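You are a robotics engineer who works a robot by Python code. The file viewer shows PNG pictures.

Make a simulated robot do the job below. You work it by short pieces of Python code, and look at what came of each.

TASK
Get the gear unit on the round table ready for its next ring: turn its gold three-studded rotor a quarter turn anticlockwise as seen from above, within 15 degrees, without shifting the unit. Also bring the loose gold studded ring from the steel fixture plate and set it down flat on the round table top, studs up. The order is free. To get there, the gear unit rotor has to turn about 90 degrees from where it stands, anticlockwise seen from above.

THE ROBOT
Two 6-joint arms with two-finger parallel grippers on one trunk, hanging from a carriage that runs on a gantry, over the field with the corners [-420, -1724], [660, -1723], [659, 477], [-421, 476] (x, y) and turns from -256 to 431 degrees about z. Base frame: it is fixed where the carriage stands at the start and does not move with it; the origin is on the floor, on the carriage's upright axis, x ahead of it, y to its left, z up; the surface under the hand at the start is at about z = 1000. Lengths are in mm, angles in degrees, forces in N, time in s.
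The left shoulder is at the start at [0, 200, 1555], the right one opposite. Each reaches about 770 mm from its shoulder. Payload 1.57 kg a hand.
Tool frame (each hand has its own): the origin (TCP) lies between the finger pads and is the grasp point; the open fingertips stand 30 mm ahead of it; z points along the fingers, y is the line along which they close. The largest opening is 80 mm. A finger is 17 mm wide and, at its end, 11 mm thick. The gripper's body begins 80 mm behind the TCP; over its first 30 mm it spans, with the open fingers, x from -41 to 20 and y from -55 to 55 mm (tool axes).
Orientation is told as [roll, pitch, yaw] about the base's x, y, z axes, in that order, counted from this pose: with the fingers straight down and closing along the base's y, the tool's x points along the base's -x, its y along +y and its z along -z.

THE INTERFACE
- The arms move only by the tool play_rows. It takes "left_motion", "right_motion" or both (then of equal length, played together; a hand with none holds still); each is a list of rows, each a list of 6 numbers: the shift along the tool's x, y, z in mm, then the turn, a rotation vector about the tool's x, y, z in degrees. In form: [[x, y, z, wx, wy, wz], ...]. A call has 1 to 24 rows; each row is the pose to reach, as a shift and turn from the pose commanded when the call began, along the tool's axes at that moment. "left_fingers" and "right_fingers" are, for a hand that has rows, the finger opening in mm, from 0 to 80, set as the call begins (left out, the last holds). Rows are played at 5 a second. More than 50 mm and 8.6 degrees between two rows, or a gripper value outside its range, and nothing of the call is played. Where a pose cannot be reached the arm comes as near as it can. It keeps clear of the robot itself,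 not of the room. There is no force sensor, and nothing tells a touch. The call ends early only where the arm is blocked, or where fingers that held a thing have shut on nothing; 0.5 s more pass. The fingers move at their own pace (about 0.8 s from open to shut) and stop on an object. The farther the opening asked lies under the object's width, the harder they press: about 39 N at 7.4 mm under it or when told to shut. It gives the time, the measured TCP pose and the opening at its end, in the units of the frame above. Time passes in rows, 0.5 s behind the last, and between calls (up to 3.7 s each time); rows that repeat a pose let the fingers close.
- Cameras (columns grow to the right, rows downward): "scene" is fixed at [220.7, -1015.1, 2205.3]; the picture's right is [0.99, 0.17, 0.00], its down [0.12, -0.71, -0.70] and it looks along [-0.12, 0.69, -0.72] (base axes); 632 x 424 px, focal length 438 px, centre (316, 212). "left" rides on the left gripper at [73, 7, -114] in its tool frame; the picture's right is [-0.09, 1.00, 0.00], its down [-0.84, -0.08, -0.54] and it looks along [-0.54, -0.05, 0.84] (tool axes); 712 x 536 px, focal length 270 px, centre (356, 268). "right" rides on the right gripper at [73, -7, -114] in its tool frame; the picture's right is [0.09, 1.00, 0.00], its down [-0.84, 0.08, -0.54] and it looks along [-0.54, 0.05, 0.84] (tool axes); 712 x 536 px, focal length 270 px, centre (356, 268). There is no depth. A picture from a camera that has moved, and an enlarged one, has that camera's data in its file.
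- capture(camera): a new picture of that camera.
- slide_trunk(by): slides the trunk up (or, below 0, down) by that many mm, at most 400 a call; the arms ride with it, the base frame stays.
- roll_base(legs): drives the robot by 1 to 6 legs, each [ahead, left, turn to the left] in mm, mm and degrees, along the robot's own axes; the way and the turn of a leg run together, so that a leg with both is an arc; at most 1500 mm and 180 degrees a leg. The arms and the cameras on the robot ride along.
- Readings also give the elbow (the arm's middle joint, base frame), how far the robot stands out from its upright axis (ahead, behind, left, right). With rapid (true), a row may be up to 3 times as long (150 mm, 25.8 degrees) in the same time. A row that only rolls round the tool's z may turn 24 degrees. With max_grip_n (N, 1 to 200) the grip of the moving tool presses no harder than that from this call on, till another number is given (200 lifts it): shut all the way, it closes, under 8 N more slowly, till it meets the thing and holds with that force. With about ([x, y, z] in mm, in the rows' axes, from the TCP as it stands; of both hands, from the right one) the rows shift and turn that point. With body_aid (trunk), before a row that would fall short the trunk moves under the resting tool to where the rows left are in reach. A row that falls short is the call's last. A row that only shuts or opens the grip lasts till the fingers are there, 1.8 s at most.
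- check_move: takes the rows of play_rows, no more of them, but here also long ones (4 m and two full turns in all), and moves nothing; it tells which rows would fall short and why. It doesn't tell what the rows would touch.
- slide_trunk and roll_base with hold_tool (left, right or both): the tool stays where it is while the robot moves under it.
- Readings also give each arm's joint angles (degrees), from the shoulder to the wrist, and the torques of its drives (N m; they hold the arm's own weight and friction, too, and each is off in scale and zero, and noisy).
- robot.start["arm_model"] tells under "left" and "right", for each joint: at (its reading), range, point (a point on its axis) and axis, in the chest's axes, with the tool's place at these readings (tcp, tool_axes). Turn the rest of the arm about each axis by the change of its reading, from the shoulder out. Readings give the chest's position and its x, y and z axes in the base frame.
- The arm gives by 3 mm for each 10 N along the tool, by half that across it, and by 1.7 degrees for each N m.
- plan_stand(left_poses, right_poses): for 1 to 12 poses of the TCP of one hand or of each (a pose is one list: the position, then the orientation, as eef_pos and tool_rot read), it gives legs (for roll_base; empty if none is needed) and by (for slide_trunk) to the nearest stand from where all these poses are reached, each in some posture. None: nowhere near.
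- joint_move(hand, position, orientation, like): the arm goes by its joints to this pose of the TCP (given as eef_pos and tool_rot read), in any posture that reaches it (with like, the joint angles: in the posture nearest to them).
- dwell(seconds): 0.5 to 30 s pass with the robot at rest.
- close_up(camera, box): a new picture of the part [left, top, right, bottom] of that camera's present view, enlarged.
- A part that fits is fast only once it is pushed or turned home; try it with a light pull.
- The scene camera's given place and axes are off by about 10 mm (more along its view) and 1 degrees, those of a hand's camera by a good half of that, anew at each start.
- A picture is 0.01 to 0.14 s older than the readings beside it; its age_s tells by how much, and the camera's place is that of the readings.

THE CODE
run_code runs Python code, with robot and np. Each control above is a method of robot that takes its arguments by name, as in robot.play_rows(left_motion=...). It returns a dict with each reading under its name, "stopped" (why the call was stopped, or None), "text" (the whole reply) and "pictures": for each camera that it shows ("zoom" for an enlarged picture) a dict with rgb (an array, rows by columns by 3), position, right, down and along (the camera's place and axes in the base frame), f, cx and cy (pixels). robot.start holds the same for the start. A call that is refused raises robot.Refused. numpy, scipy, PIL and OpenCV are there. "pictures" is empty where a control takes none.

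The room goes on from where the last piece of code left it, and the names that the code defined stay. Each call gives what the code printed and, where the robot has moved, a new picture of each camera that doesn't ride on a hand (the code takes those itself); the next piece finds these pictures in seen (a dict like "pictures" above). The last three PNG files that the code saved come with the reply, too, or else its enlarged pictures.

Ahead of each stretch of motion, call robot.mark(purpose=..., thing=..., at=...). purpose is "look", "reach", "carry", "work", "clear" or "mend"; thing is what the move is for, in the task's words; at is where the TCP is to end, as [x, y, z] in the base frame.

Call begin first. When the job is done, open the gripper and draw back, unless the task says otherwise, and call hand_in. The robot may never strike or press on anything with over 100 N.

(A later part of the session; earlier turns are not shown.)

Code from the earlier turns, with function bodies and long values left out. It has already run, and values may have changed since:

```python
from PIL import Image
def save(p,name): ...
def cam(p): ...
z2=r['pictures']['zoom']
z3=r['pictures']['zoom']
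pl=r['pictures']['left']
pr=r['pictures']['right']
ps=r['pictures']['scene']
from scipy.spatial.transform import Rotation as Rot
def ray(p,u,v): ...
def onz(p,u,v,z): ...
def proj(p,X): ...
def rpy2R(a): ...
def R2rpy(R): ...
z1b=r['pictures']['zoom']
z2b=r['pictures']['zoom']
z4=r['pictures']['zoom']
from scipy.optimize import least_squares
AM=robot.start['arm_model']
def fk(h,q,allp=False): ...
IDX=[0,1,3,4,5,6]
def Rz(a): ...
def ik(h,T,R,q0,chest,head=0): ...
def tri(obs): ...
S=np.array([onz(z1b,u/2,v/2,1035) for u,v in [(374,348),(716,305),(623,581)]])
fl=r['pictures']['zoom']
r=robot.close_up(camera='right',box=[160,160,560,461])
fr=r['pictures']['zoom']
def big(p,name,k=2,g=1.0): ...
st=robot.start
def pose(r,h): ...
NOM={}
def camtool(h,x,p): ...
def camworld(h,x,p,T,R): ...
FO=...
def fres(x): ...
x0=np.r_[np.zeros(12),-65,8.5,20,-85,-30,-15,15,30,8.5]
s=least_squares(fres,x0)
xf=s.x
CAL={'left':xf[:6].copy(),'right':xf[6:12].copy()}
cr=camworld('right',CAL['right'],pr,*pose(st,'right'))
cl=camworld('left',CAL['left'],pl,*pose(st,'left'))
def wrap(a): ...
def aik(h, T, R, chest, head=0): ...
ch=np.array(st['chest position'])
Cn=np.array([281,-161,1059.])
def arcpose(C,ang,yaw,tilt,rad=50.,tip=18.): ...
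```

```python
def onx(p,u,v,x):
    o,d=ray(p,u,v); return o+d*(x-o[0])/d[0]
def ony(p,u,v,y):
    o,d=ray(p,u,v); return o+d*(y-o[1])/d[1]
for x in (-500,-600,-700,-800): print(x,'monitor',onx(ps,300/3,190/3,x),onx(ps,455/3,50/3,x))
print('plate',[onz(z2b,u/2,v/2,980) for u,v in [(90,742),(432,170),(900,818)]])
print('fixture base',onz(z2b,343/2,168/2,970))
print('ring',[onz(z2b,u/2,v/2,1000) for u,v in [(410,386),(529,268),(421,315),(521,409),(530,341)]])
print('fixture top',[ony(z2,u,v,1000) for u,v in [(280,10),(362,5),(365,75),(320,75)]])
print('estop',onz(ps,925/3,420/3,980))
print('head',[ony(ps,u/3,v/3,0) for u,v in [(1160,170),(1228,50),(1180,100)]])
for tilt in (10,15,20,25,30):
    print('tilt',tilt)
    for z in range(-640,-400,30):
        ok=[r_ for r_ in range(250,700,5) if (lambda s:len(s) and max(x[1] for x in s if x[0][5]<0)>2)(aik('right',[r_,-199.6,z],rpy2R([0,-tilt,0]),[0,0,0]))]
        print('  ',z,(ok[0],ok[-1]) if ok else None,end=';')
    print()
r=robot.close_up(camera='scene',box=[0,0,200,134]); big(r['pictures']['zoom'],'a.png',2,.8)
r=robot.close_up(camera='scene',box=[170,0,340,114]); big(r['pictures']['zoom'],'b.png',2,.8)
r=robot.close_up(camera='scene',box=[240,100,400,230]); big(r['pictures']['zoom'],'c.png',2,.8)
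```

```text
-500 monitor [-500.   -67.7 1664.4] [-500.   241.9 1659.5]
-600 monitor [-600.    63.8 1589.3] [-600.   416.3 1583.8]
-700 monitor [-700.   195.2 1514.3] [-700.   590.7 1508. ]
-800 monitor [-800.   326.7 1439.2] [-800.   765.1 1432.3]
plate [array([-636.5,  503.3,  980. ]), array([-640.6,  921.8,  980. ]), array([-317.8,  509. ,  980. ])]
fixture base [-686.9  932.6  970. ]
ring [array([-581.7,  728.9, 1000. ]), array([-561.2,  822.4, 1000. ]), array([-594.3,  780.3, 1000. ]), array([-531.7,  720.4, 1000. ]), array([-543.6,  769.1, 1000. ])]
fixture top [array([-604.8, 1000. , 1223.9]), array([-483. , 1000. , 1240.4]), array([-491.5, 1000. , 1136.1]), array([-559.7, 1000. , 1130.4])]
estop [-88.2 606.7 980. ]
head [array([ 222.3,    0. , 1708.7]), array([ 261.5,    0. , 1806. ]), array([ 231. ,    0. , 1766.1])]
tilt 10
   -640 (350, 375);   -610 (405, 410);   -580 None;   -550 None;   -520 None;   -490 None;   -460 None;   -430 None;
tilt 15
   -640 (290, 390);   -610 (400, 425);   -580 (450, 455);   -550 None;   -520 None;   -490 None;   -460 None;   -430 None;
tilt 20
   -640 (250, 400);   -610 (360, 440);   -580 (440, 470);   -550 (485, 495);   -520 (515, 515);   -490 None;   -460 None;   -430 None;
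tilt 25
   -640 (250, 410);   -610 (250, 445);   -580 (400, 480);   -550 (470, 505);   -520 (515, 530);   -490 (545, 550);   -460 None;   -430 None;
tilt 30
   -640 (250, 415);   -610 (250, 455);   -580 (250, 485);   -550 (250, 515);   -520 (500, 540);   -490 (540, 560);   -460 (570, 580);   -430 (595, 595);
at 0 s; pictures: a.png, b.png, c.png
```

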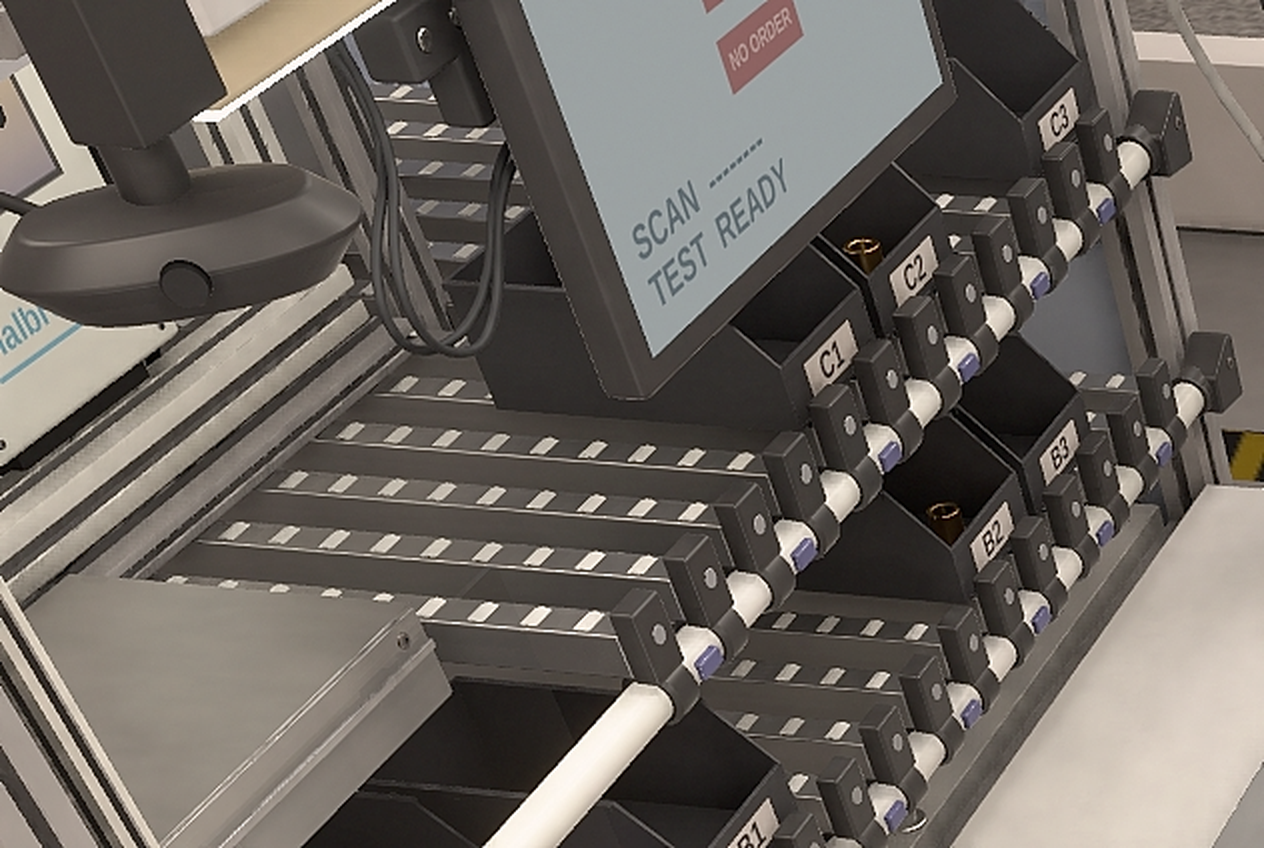

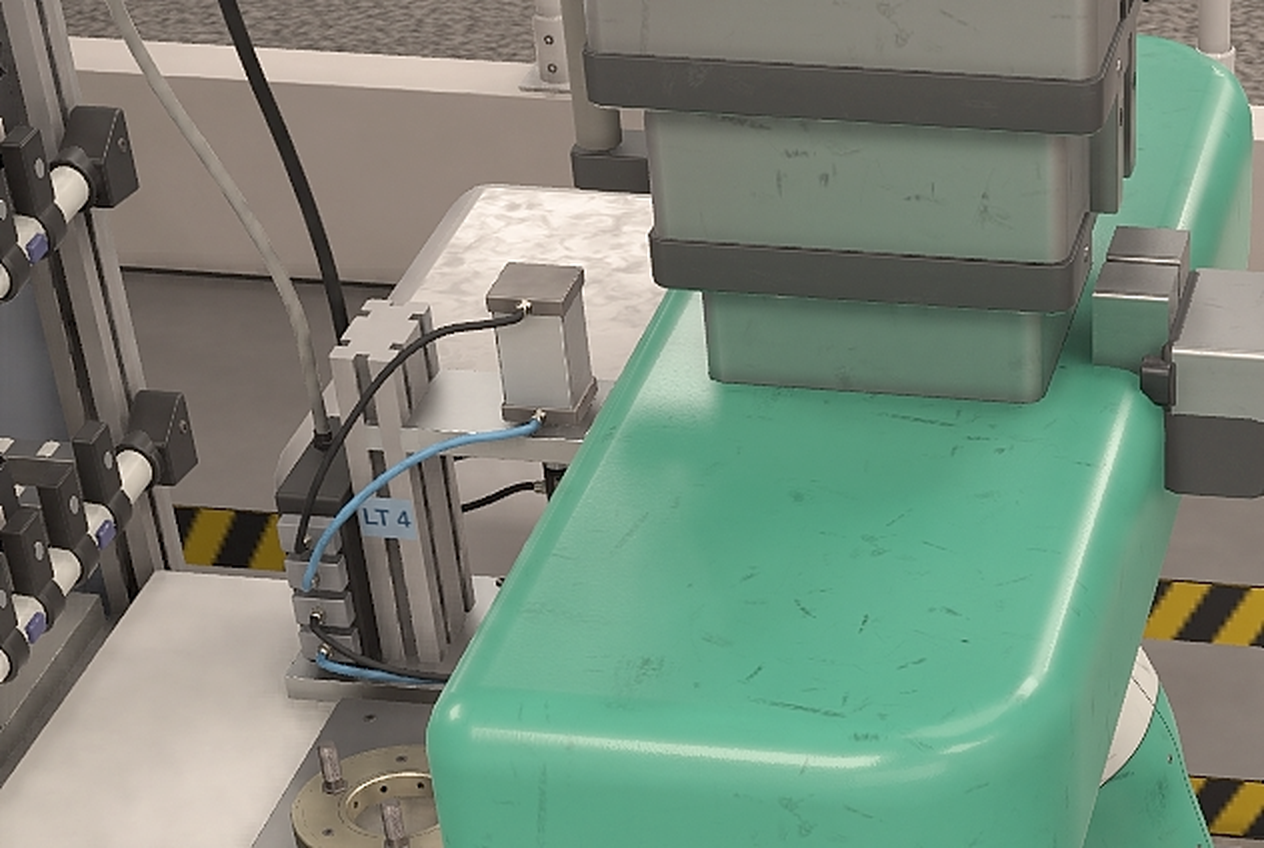

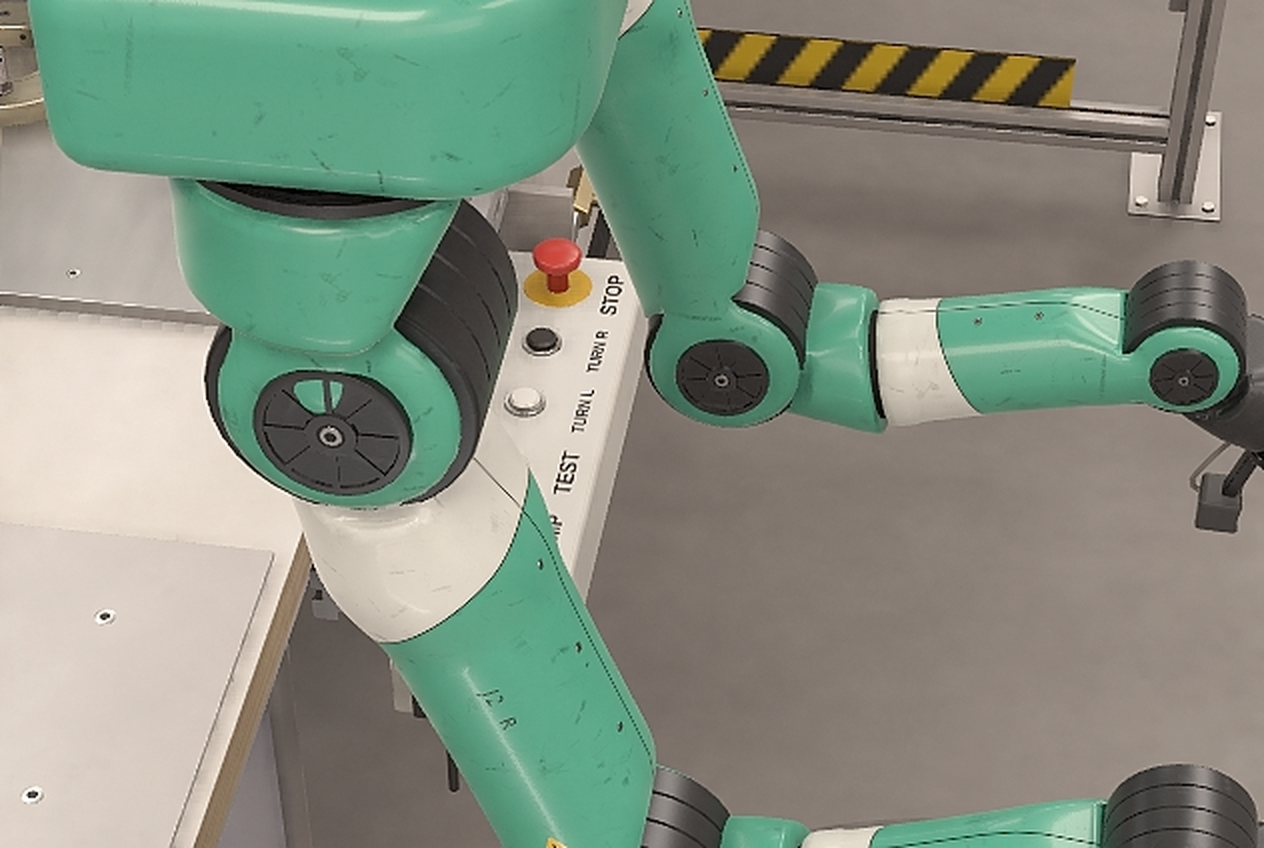

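```python
def leg(cur,tgt):
    th=np.radians(tgt[2]-cur[2]); d=Rz(-cur[2])[:2,:2]@(np.array(tgt[:2],float)-np.array(cur[:2]))
    if abs(th)<1e-6: return [float(d[0]),float(d[1]),0.]
    V=np.array([[np.sin(th),-(1-np.cos(th))],[1-np.cos(th),np.sin(th)]])/th
    a=np.linalg.solve(V,d); return [float(a[0]),float(a[1]),float(np.degrees(th))]
robot.mark(purpose='reach',thing='loose gold studded ring',at=[-548,715,1013])
r=robot.slide_trunk(by=80)
r=robot.roll_base(legs=[leg(r['robot x, y, heading'],[120,100,100])]); last=r
print(r['text'])
def shot(h,box=None):
    r=robot.capture(camera=h) if box is None else robot.close_up(camera=h,box=[int(b) for b in box])
    p=r['pictures'][h if box is None else 'zoom']
    if h=='scene': return p
    T,R=pose(last,h); c=camworld(h,CAL[h],p,T,R); c['T']=T;c['R']=R;c['h']=h;c['raw']=cam(p); return c
l1=shot('left');r1=shot('right');big(l1,'l.png',2,.8);big(r1,'r.png',2,.8)
s1=shot('scene',[150,20,350,154]);big(s1,'s.png',2,.8)
```

```text
t: 6.3
left_eef_pos: [-165.4, 578.0, 1243.6]
left_tool_rot: [0.0, -57.3, 99.9]
left_finger_gap: 79.9
left_joint angles: [0.0, 11.6, 0.0, 91.5, 0.0, -45.9, 0.0]
left_joint torques: [-0.88, 7.88, -0.47, 4.24, 0.07, 0.91, -0.07]
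left_elbow: [-93.4, 161.3, 1341.5]
right_eef_pos: [227.5, 648.1, 1281.3]
right_tool_rot: [0.0, -57.2, 100.0]
right_finger_gap: 80.2
right_joint angles: [0.0, 12.8, 0.0, 99.1, 0.0, -54.5, 0.0]
right_joint torques: [-0.03, 8.19, 0.15, 5.36, 0.11, 0.92, -0.08]
right_elbow: [301.9, 235.4, 1345.2]
trunk travel left (down, up): [-634.0, 2.0]
robot x, y, heading: [122.1, 97.0, 99.6]
stands out: [550.0, 94.0, 263.0, 263.0]
chest position: [121.9, 102.0, 1634.5]
chest axes: [[-0.1724, 0.985, 0.0], [-0.985, -0.1724, -0.0001], [-0.0001, -0.0001, 1.0]]
cut short: leg 1
at 6 s; pictures: scene, l.png, r.png, s.png
```

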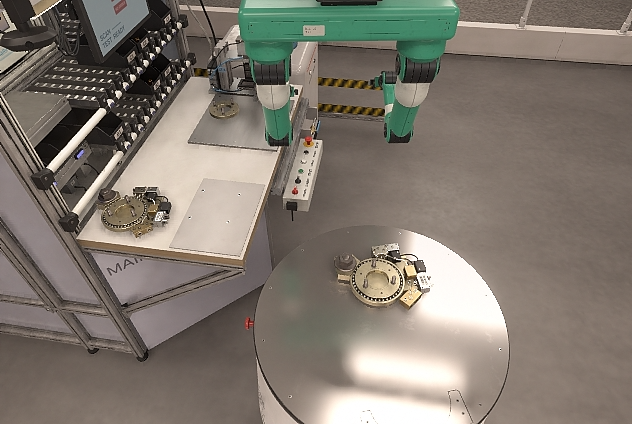

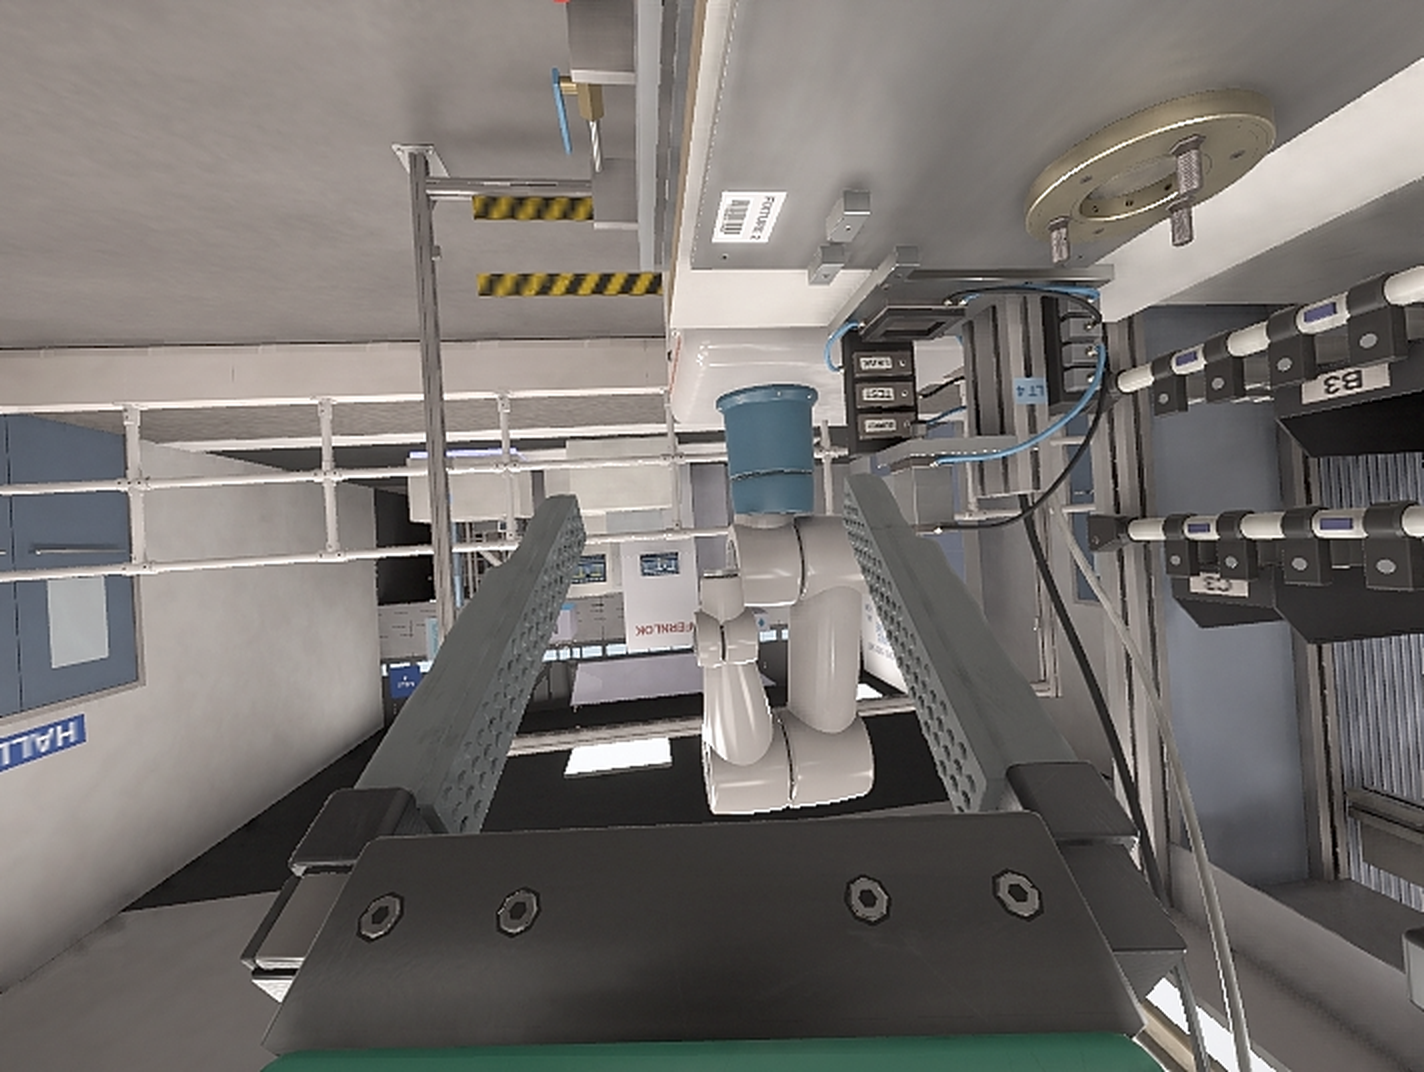

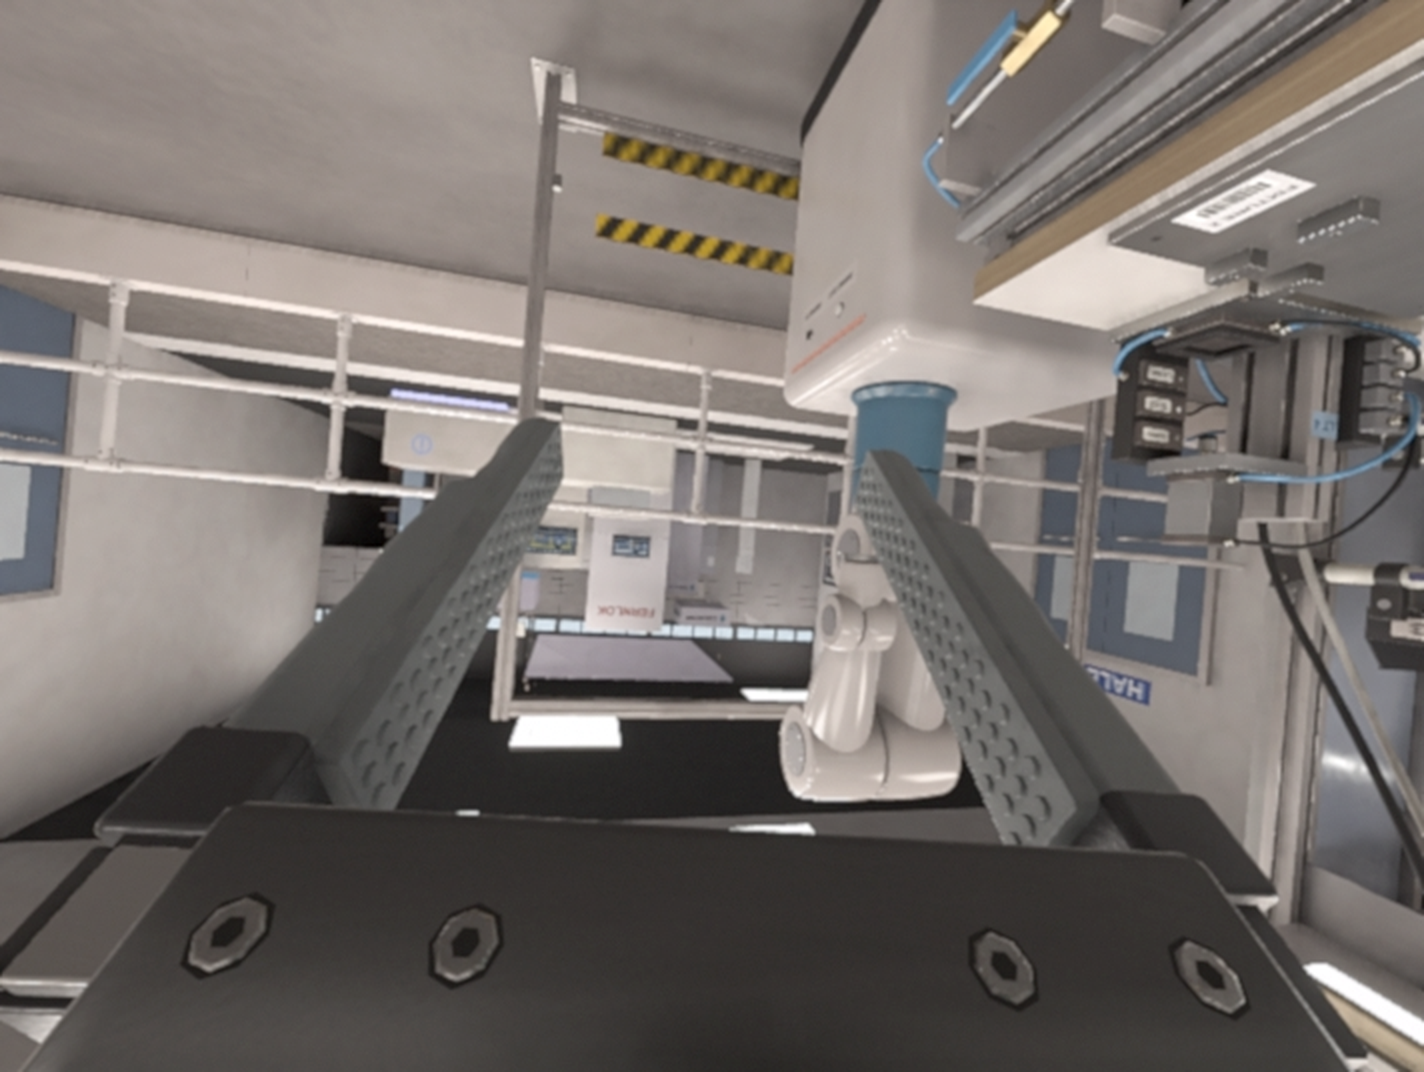

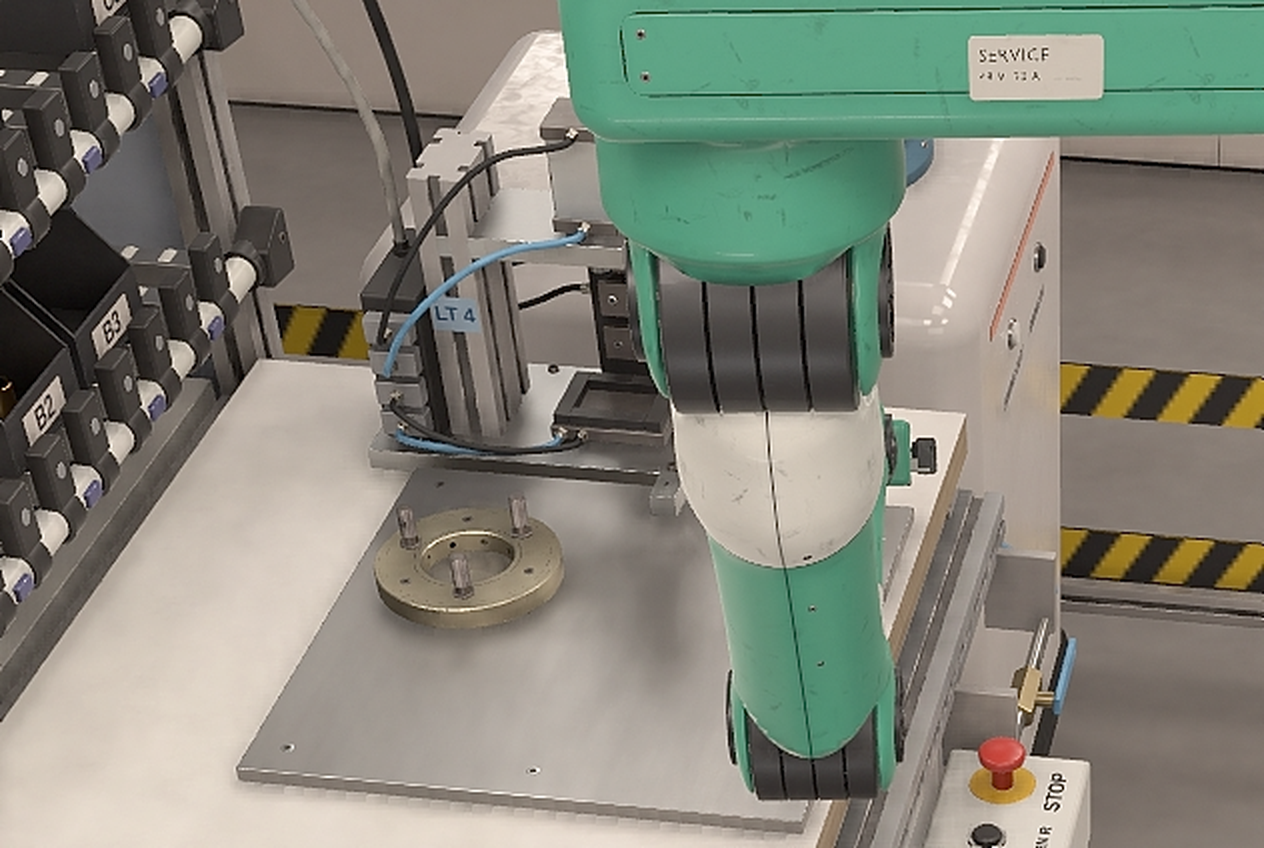

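```python
l1z=shot('left',[505,32,650,141]);big(l1z,'l.png',2,.8)
s1z=shot('scene',[172,72,277,142]);big(s1z,'s.png',2,.8)
g0=shot('scene',[328,240,433,310]);big(g0,'g.png',2,.9)
sc1=shot('scene')
print(tri([(l1,725/2,256/2),(r1,1157/2,238/2)]))
print('bench corner',tri([(l1,673/2,327/2),(r1,975/2,299/2)]),tri([(l1,673/2,327/2),(r1,975/2,299/2),(s1,966/2,413/2)]))
print('cyl fitting',tri([(l1,939/2,530/2),(r1,1229/2,543/2)]),tri([(l1,939/2,530/2),(r1,1229/2,543/2),(s1,571/2,135/2)]))
print('LT4',tri([(l1,1030/2,391/2),(r1,1324/2,425/2),(s1,456/2,315/2)]))
print('rack bar end',tri([(l1,1130/2,530/2),(r1,1325/2,574/2),(s1,193/2,32/2)]))
print('blocks',onz(l1,855/2,190/2,980),onz(l1,905/2,246/2,980))
```

```text
(array([-241.8,  938.8,  973.3]), [array([-0. , -0.2]), array([-0. ,  0.2])])
bench corner (array([-204.3, 1138.9,  958.3]), [array([-0.2, -0.9]), array([-0.1,  0.9])]) (array([-208.8, 1139.6,  954.7]), [array([ 1.4, -2.1]), array([ 1.3, -0.1]), array([ 4. , -3.1])])
cyl fitting (array([-481.3, 1016.2, 1244.3]), [array([-0. , -0.2]), array([0. , 0.2])]) (array([-493.3, 1020.7, 1240.5]), [array([ 3.7, -2.2]), array([ 1.8, -1.1]), array([ 6. , -5.8])])
LT4 (array([-612. , 1011.3, 1084.9]), [array([ 3.9, -3.1]), array([ 0.9, -1.5]), array([ 4. , -6.7])])
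rack bar end (array([-841.1, 1120.6, 1260.4]), [array([ 4.3, -1.8]), array([ 1.4, -2. ]), array([ 5.5, -8.6])])
blocks [-325.2  831.   980. ] [-405.  909.  980.]
at 6 s; pictures: l.png, s.png, g.png
```

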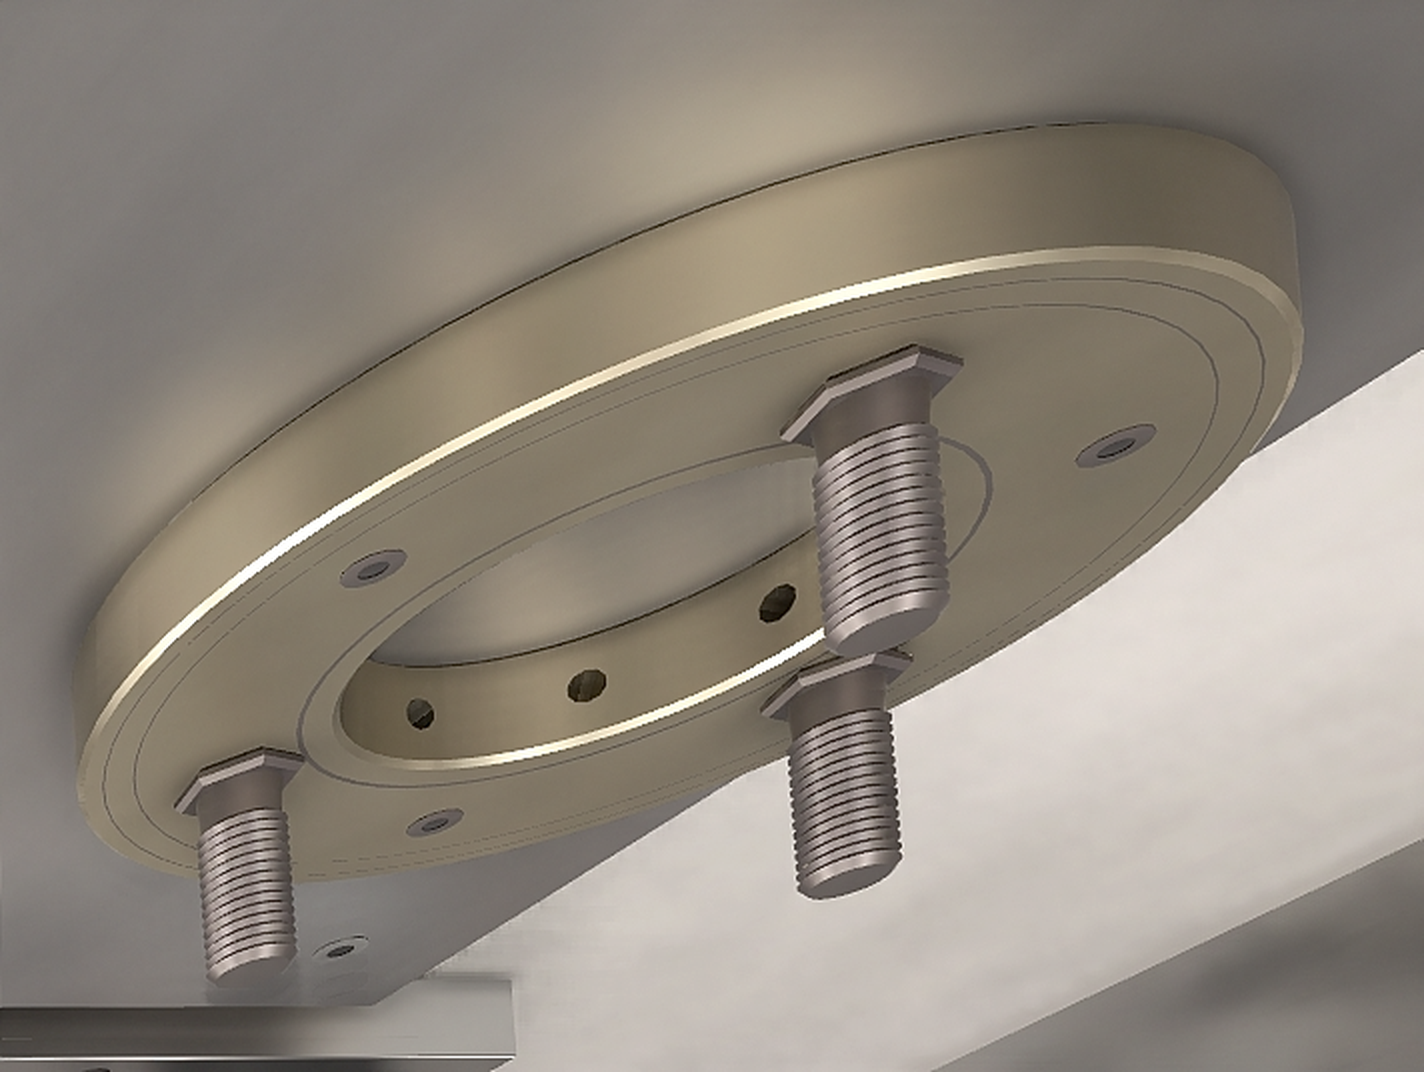

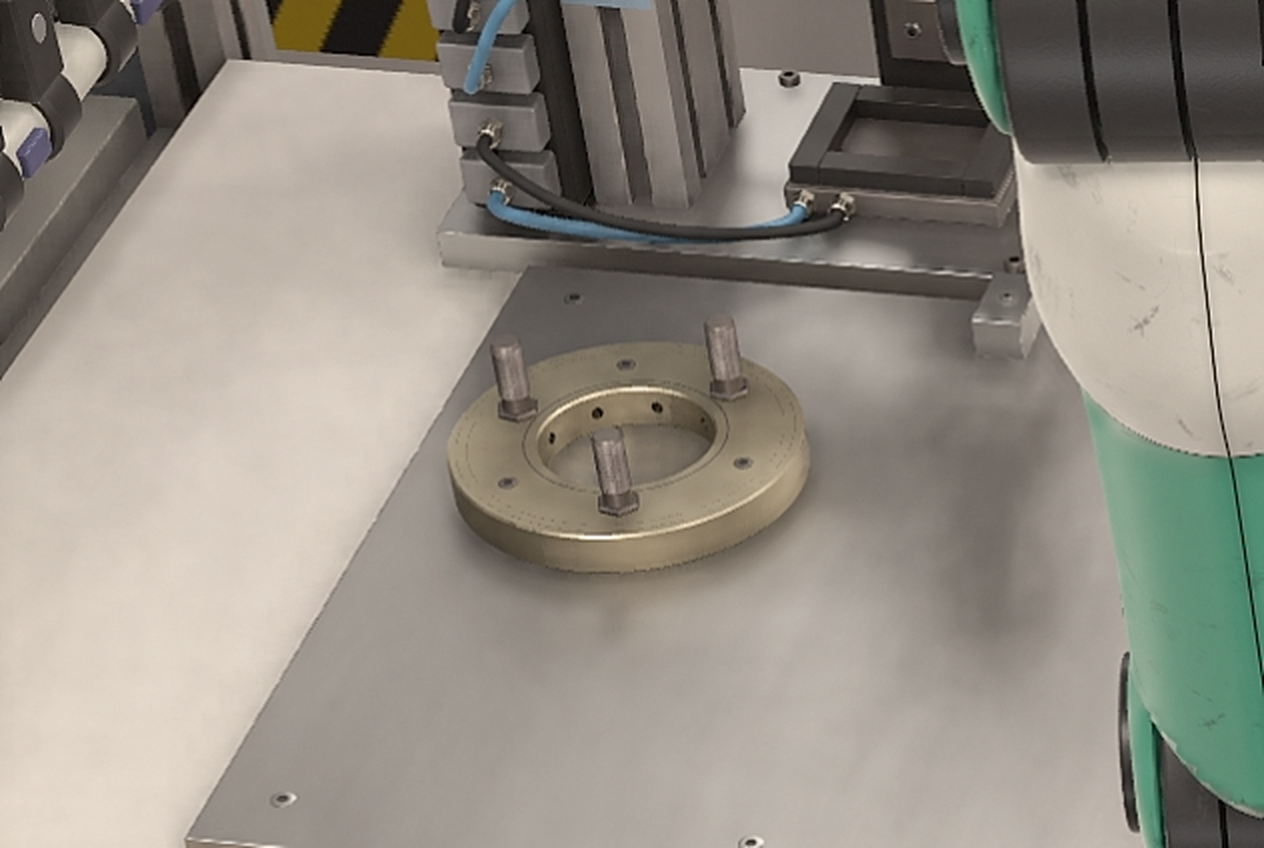

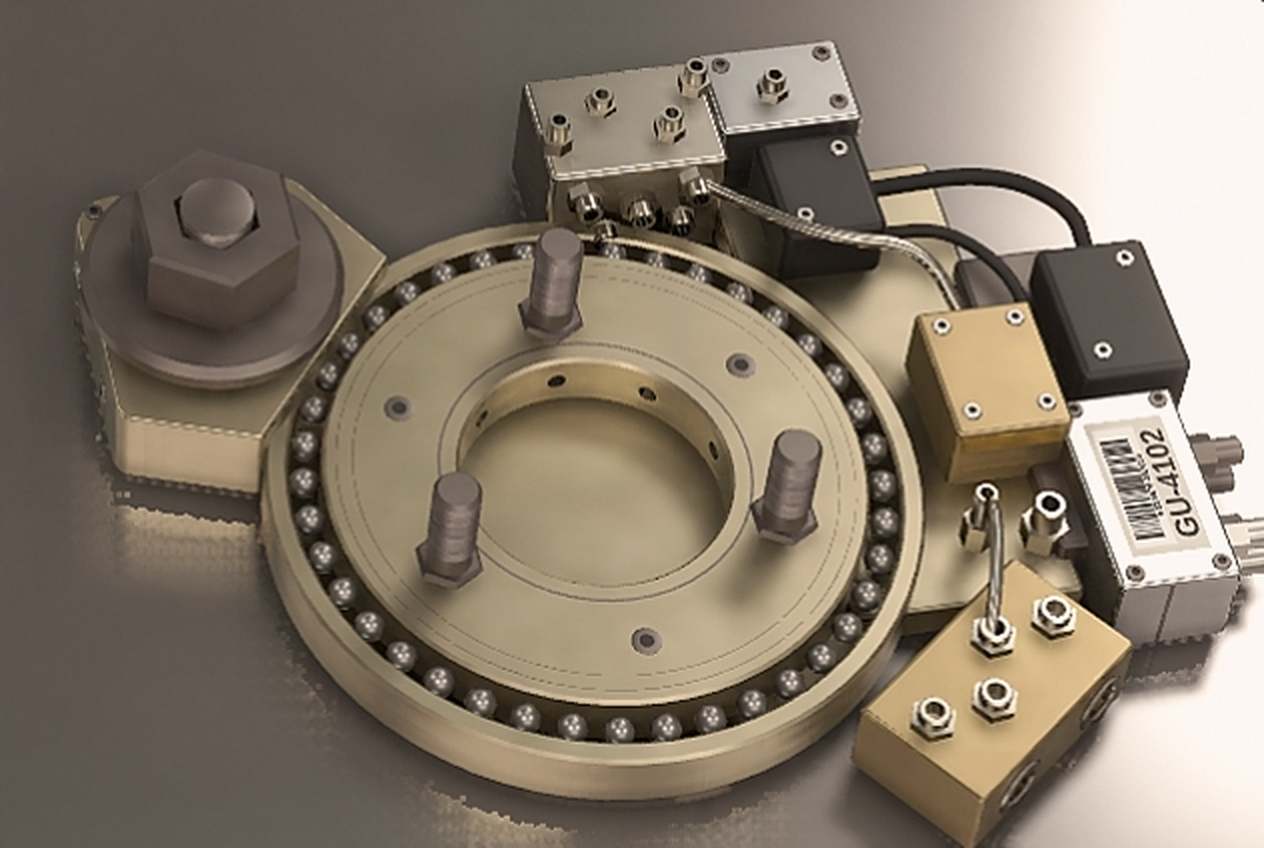

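```python
SC0=np.array(ps['position']); SCR=Rot.from_matrix(np.c_[ps['right'],ps['down'],ps['along']]).as_matrix()
def scam(x,p):
    C=SCR@Rot.from_rotvec(np.radians(x[3:6])).as_matrix()
    c=dict(position=SC0+SCR@x[:3],right=C[:,0],down=C[:,1],along=C[:,2],f=p['f'],cx=p['cx'],cy=p['cy'])
    if 'rgb' in p: c['rgb']=p['rgb']
    return c
for c,h in ((cl,'left'),(cr,'right')):
    c['T'],c['R']=pose(st,h);c['h']=h
OBS={}
def ob(n,p,u,v,k=2): OBS.setdefault(n,[]).append((p,u/k,v/k))
ob('t1',cr,229,39,1);ob('t1',ps,1501,1048,3)
ob('t2',cr,432,44,1);ob('t2',cl,21,138,1);ob('t2',z4,824,821)
ob('p1',l1,725,256);ob('p1',r1,1157,238)
ob('p2',l1z,342,949);ob('p2',s1z,574,297)
ob('bc',l1,673,327);ob('bc',r1,975,299);ob('bc',s1,966,413)
ob('cf',l1,939,530);ob('cf',r1,1229,543);ob('cf',s1,571,135)
ob('lt',l1,1030,391);ob('lt',r1,1324,425);ob('lt',s1,456,315)
ob('ra',l1z,373,569);ob('ra',s1z,743,463)
ob('rb',l1z,435,823);ob('rb',s1z,626,365)
ob('rc',l1z,1116,446);ob('rc',s1z,507,483)
ob('sa',l1z,254,974);ob('sa',s1z,719,323)
ob('sb',l1z,850,881);ob('sb',s1z,506,344)
ob('sc',l1z,887,632);ob('sc',s1z,608,434)
PLANES=[['t1','t2'],['p1','p2'],['ra','rb','rc'],['sa','sb','sc']]
EQUI=[['ra','rb','rc']]
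# fingertip end-face centres seen by the scene camera at the start
TIPS=[(z4,*pose(st,'left'),[0,-45.5,30],(690,304)),(z4,*pose(st,'right'),[0,-45.5,30],(760,769))]
def pkey(p): return (p['h'],)+tuple(np.round(p['T'],1))
def bundle(extra=None):
    global CAL,PTS,PN,xs,xf
    names=[n for n in OBS if len(OBS[n])>1]; keys=sorted({pkey(p) for n in names for p,_,_ in OBS[n] if 'h' in p})
    def getcam(x,p):
        if 'h' not in p: return scam(x[21:27],p)
        i=27+6*keys.index(pkey(p)); k=0 if p['h']=='left' else 6
        return camworld(p['h'],x[k:k+6],cam(p),p['T']+x[i:i+3],Rot.from_rotvec(np.radians(x[i+3:i+6])).as_matrix()@p['R'])
    n0=27+6*len(keys)
    def f(x):
        P=dict(zip(names,x[n0:].reshape(-1,3))); res=list(fres(x[:21]))+list(x[21:27]/[10,10,18,1,1,1])+list(x[27:n0]/np.tile([.5,.5,.5,.1,.1,.1],len(keys)))
        cc={}
        for n in names:
            for p,u,v in OBS[n]:
                if id(p) not in cc: cc[id(p)]=getcam(x,p)
                res+=list((proj(cc[id(p)],P[n])-[u,v])/.7)
        for g in PLANES:
            z=np.array([P[n][2] for n in g if n in P]); res+=list((z-z.mean())/.3)
        for g in EQUI:
            Q=np.array([P[n] for n in g]); d=np.linalg.norm(Q-np.roll(Q,1,0),axis=1); res+=list((d-d.mean())/.2)
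        for p,T,R,q,uv in TIPS: res+=list((proj(scam(x[21:27],p),T+R@q)-np.array(uv)/2)/2.)
        if extra: res+=list(extra(P))
        return np.array(res)
    x0=np.r_[xf,np.zeros(6+6*len(keys)),np.ravel([tri(OBS[n])[0] for n in names])]
    s=least_squares(f,x0,loss='soft_l1',x_scale='jac');x=s.x;sd=np.sqrt(np.diag(np.linalg.inv(s.jac.T@s.jac)))
    CAL={'left':x[:6].copy(),'right':x[6:12].copy()};xs=x[21:27].copy();xf=x[:21].copy();PTS=dict(zip(names,x[n0:].reshape(-1,3)));PN={k:x[27+6*i:33+6*i] for i,k in enumerate(keys)}
    with np.printoptions(precision=2): print('rms',np.sqrt((s.fun**2).mean()),'max',abs(s.fun).max(),CAL,xs)
    for i,n in enumerate(names): print(n,PTS[n],sd[n0+3*i:n0+3*i+3],[round(float(np.linalg.norm(proj(getcam(x,p),PTS[n])-[u,v])),1) for p,u,v in OBS[n]])
def fix(p):
    if 'h' not in p: return scam(xs,p)
    d=PN.get(pkey(p),np.zeros(6)); return camworld(p['h'],CAL[p['h']],p,p['T']+d[:3],Rot.from_rotvec(np.radians(d[3:])).as_matrix()@p['R'])
bundle()
RC=np.mean([PTS[n] for n in ('ra','rb','rc')],0);print('ring top centre',RC,np.linalg.norm(PTS['ra']-RC),[ (np.linalg.norm((PTS[n]-RC)[:2]),np.degrees(np.arctan2(*(PTS[n]-RC)[1::-1]))) for n in ('sa','sb','sc')])
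c=fix(l1z)
print('outer',[round(np.linalg.norm(onz(c,u/2,v/2,RC[2]-1.2)[:2]-RC[:2]),1) for u,v in [(830,290),(480,433),(1300,335),(80,775),(1100,246)]])
print('inner',[round(np.linalg.norm(onz(c,u/2,v/2,RC[2]-1.2)[:2]-RC[:2]),1) for u,v in [(770,657),(500,752),(338,720),(600,515)]])
for t in (18,20,22): print(t,[round(np.linalg.norm(onz(c,u/2,v/2,RC[2]-t)[:2]-RC[:2]),1) for u,v in [(700,210),(400,349),(1000,128),(600,631),(750,567)]])
c=fix(g0)
for z in (1025,1030,1035,1040):
    S=np.array([onz(c,u/2,v/2,z) for u,v in [(398,408),(740,365),(647,641)]]);print(S.mean(0),np.linalg.norm(S-S.mean(0),axis=1).round(2).tolist())
```

```text
rms 0.4909750805869042 max 2.624719008700102 {'left': array([ 1.  , -5.46, -4.9 ,  0.4 ,  0.06, -0.68]), 'right': array([ 1.56,  1.75, 16.15, -0.2 , -0.09, -0.1 ])} [  7.59 -10.97  -5.24  -0.1    0.     0.68]
t1 [ 661.2 -328.3  999.8] [2.  1.4 1.3] [0.3, 0.6]
t2 [ 640.3 -140.9  999.7] [1.5 0.9 1.2] [0.3, 0.3, 0.2]
p1 [-242.2  940.9  971. ] [1.9 2.7 2. ] [0.4, 0.4]
p2 [-613.5  942.7  971. ] [3.1 3.2 2. ] [0.0, 0.1]
bc [-201.4 1139.4  957.7] [3.6 6.7 3.8] [1.0, 1.1, 1.2]
cf [-485.6 1023.7 1243.5] [3.1 3.4 1.9] [0.3, 0.2, 0.1]
lt [-601.2 1010.7 1090. ] [3.5 3.7 2.3] [0.2, 0.3, 0.4]
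ra [-491.2  799.7  988.9] [2.5 2.4 1.8] [0.1, 0.2]
rb [-562.8  865.9  988.9] [2.9 2.8 1.9] [0.1, 0.2]
rc [-584.3  770.8  988.8] [2.9 2.3 1.8] [0.1, 0.4]
sa [-511.6  850.7 1023.8] [2.8 2.8 1.7] [0.3, 1.0]
sb [-595.1  822.  1023.7] [3.  2.6 1.7] [0.1, 0.9]
sc [-531.4  760.  1023.7] [2.7 2.2 1.7] [0.2, 0.9]
ring top centre [-546.1  812.1  988.9] 56.29804371725861 [(np.float64(51.77824830549789), np.float64(48.255605219673775)), (np.float64(50.038311478973704), np.float64(168.63300977168393)), (np.float64(54.14440051767171), np.float64(-74.29595197881953))]
outer [np.float64(75.5), np.float64(73.4), np.float64(74.5), np.float64(74.5), np.float64(75.0)]
inner [np.float64(36.7), np.float64(36.6), np.float64(37.4), np.float64(36.0)]
18 [np.float64(74.1), np.float64(74.7), np.float64(74.7), np.float64(37.9), np.float64(38.3)]
20 [np.float64(70.6), np.float64(71.4), np.float64(71.9), np.float64(42.3), np.float64(42.4)]
22 [np.float64(67.1), np.float64(68.0), np.float64(69.1), np.float64(46.6), np.float64(46.4)]
[ 284.7 -147.3 1025. ] [56.25, 55.91, 56.17]
[ 284.5 -150.9 1030. ] [56.02, 55.68, 55.93]
[ 284.2 -154.5 1035. ] [55.78, 55.44, 55.7]
[ 284.  -158.1 1040. ] [55.54, 55.21, 55.46]
at 6 s; pictures: none, as the robot has not moved
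```

```python
def mg(h,T,R,chest,head):
    s=[x for x in aik(h,T,R,chest,head) if x[0][5]<0]
    return s[0][1] if s else -99
def dirv(a): return np.array([np.cos(np.radians(a)),np.sin(np.radians(a)),0])
Cn=np.array([284.3,-152,1055.]);H2=310
for tilt in (25,30,35):
  print('tilt',tilt)
  for az in (-75,-85,-95):
    row=[]
    for D in range(380,500,10):
        sh=Cn-D*dirv(az);sh[2]=1634.5;chest=sh-199.6*dirv(H2+90)
        row.append(round(min(mg('left',*arcpose(Cn,229+d,229+d,tilt),chest,H2) for d in range(0,91,10))))
    print(az,row)
def arcpath(cur,tgt,n=12):
    L=leg(cur,tgt);out=[]
    for t in np.linspace(1e-6,1,n):
        th=np.radians(L[2]);V=np.array([[np.sin(th*t),-(1-np.cos(th*t))],[1-np.cos(th*t),np.sin(th*t)]])/th
        out.append(np.r_[np.array(cur[:2])+Rz(cur[2])[:2,:2]@V@L[:2],cur[2]+L[2]*t])
    return out
B1=[-138,466,195]
for b in arcpath(last['robot x, y, heading'],B1):
    print(b,[b[:2]+Rz(b[2])[:2,:2]@q for q in ([550,-255],[550,255],[550,150])])
chest=np.array([B1[0],B1[1]+3,1634.5])
for yaw in (140,150):
    G=np.r_[RC[:2],983]+55.5*dirv(yaw+90);R=rpy2R([0,-18,yaw]);T=G-23*R[:,2]
    print(T,[(dz,[round(mg('right',T+[0,0,dz],rpy2R([0,-t,yaw]),chest,B1[2])) for t in (18,22,26,30,34,38)]) for dz in (0,20,40,60,80,100,120)])
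```

```text
tilt 25
-75 [-12, -11, -9, -7, -4, 1, -99, -99, -99, -99, -99, -99]
-85 [-9, -8, -6, -4, -2, 2, -4, -99, -99, -99, -99, -99]
-95 [-12, -10, -8, -6, -3, 1, -99, -99, -99, -99, -99, -99]
tilt 30
-75 [-10, -9, -7, -5, -2, 0, -99, -99, -99, -99, -99, -99]
-85 [-6, -5, -4, -2, 0, 3, 1, -99, -99, -99, -99, -99]
-95 [-10, -8, -6, -4, -2, 2, -99, -99, -99, -99, -99, -99]
tilt 35
-75 [-9, -7, -5, -3, 0, -99, -99, -99, -99, -99, -99, -99]
-85 [-4, -3, -1, 0, 2, 5, 0, -99, -99, -99, -99, -99]
-95 [-8, -6, -5, -3, 0, -2, -99, -99, -99, -99, -99, -99]
[122.1  97.   99.6] [array([281.8, 681.8]), array([-221.1,  596.8]), array([-117.5,  614.3])]
[128.7 142.7 108.3] [array([198.4, 744.9]), array([-285.9,  585. ]), array([-186.2,  617.9])]
[128.3 188.8 116.9] [array([106.4, 794.7]), array([-348.3,  563.6]), array([-254.7,  611.2])]
[120.9 234.4 125.6] [array([  7.9, 830. ]), array([-406.7,  533. ]), array([-321.3,  594.1])]
[106.8 278.3 134.3] [array([-94.7, 850.1]), array([-459.8,  494. ]), array([-384.6,  567.3])]
[ 86.2 319.6 143. ] [array([-199.3,  854.5]), array([-506.4,  447.4]), array([-443.2,  531.2])]
[ 59.6 357.4 151.6] [array([-303.2,  843. ]), array([-545.5,  394.3]), array([-495.6,  486.6])]
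[ 27.6 390.6 160.3] [array([-404.3,  816. ]), array([-576.1,  335.9]), array([-540.7,  434.7])]
[ -9.  418.7 169. ] [array([-500.1,  774.1]), array([-597.6,  273.5]), array([-577.5,  376.6])]
[-49.4 440.9 177.7] [array([-588.5,  718.2]), array([-609.4,  208.7]), array([-605.1,  313.6])]
[-92.8 456.8 186.3] [array([-667.5,  649.7]), array([-611.3,  142.8]), array([-622.9,  247.1])]
[-138.  466.  195.] [array([-735.3,  570. ]), array([-603.3,   77.3]), array([-630.4,  178.8])]
[-576.3  765.  1004.9] [(0, [7, 12, 14, 15, 14, 12]), (20, [3, 6, 9, 12, 16, 19]), (40, [-4, -1, 3, 6, 10, 13]), (60, [-10, -7, -3, 1, 4, 8]), (80, [-15, -12, -8, -5, -1, 3]), (100, [-21, -17, -13, -10, -6, -2]), (120, [-26, -22, -18, -14, -10, -6])]
[-567.7  760.5 1004.9] [(0, [10, 13, 17, 22, 23, 22]), (20, [2, 6, 10, 15, 19, 24]), (40, [-4, 0, 4, 9, 13, 18]), (60, [-10, -6, -2, 3, 8, 13]), (80, [-15, -11, -7, -2, 3, 8]), (100, [-20, -16, -12, -7, -2, 3]), (120, [-25, -21, -17, -12, -7, -2])]
at 6 s; pictures: none, as the robot has not moved
```

```python
robot.mark(purpose='reach',thing='loose gold studded ring',at=[-570,762,1005])
B1=[-130,466,195]
r=robot.roll_base(legs=[leg(last['robot x, y, heading'],B1)]); last=r
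print(r['text'])
l2=shot('left');r2=shot('right');big(l2,'l.png',1,.8);big(r2,'r.png',1,.8)
```

```text
t: 10.6
left_eef_pos: [-587.3, 152.3, 1244.3]
left_tool_rot: [0.1, -57.2, -165.8]
left_finger_gap: 79.9
left_joint angles: [0.0, 11.6, 0.0, 91.5, 0.1, -45.9, -0.1]
left_joint torques: [-0.85, 7.66, -0.52, 4.16, 0.05, 0.86, -0.04]
left_elbow: [-173.8, 257.7, 1344.5]
right_eef_pos: [-684.7, 539.3, 1281.2]
right_tool_rot: [0.0, -57.3, -165.8]
right_finger_gap: 80.2
right_joint angles: [0.0, 12.8, 0.0, 99.0, -0.1, -54.5, 0.0]
right_joint torques: [-0.15, 8.18, 0.1, 5.38, 0.1, 0.91, -0.06]
right_elbow: [-279.8, 642.6, 1348.2]
trunk travel left (down, up): [-634.0, 2.0]
robot x, y, heading: [-135.4, 475.5, -165.7]
stands out: [550.0, 94.0, 263.0, 263.0]
chest position: [-131.2, 472.8, 1633.9]
chest axes: [[-0.9695, -0.245, 0.0001], [0.245, -0.9695, 0.0], [0.0001, 0.0001, 1.0]]
cut short: leg 1
at 11 s; pictures: scene, l.png, r.png
```

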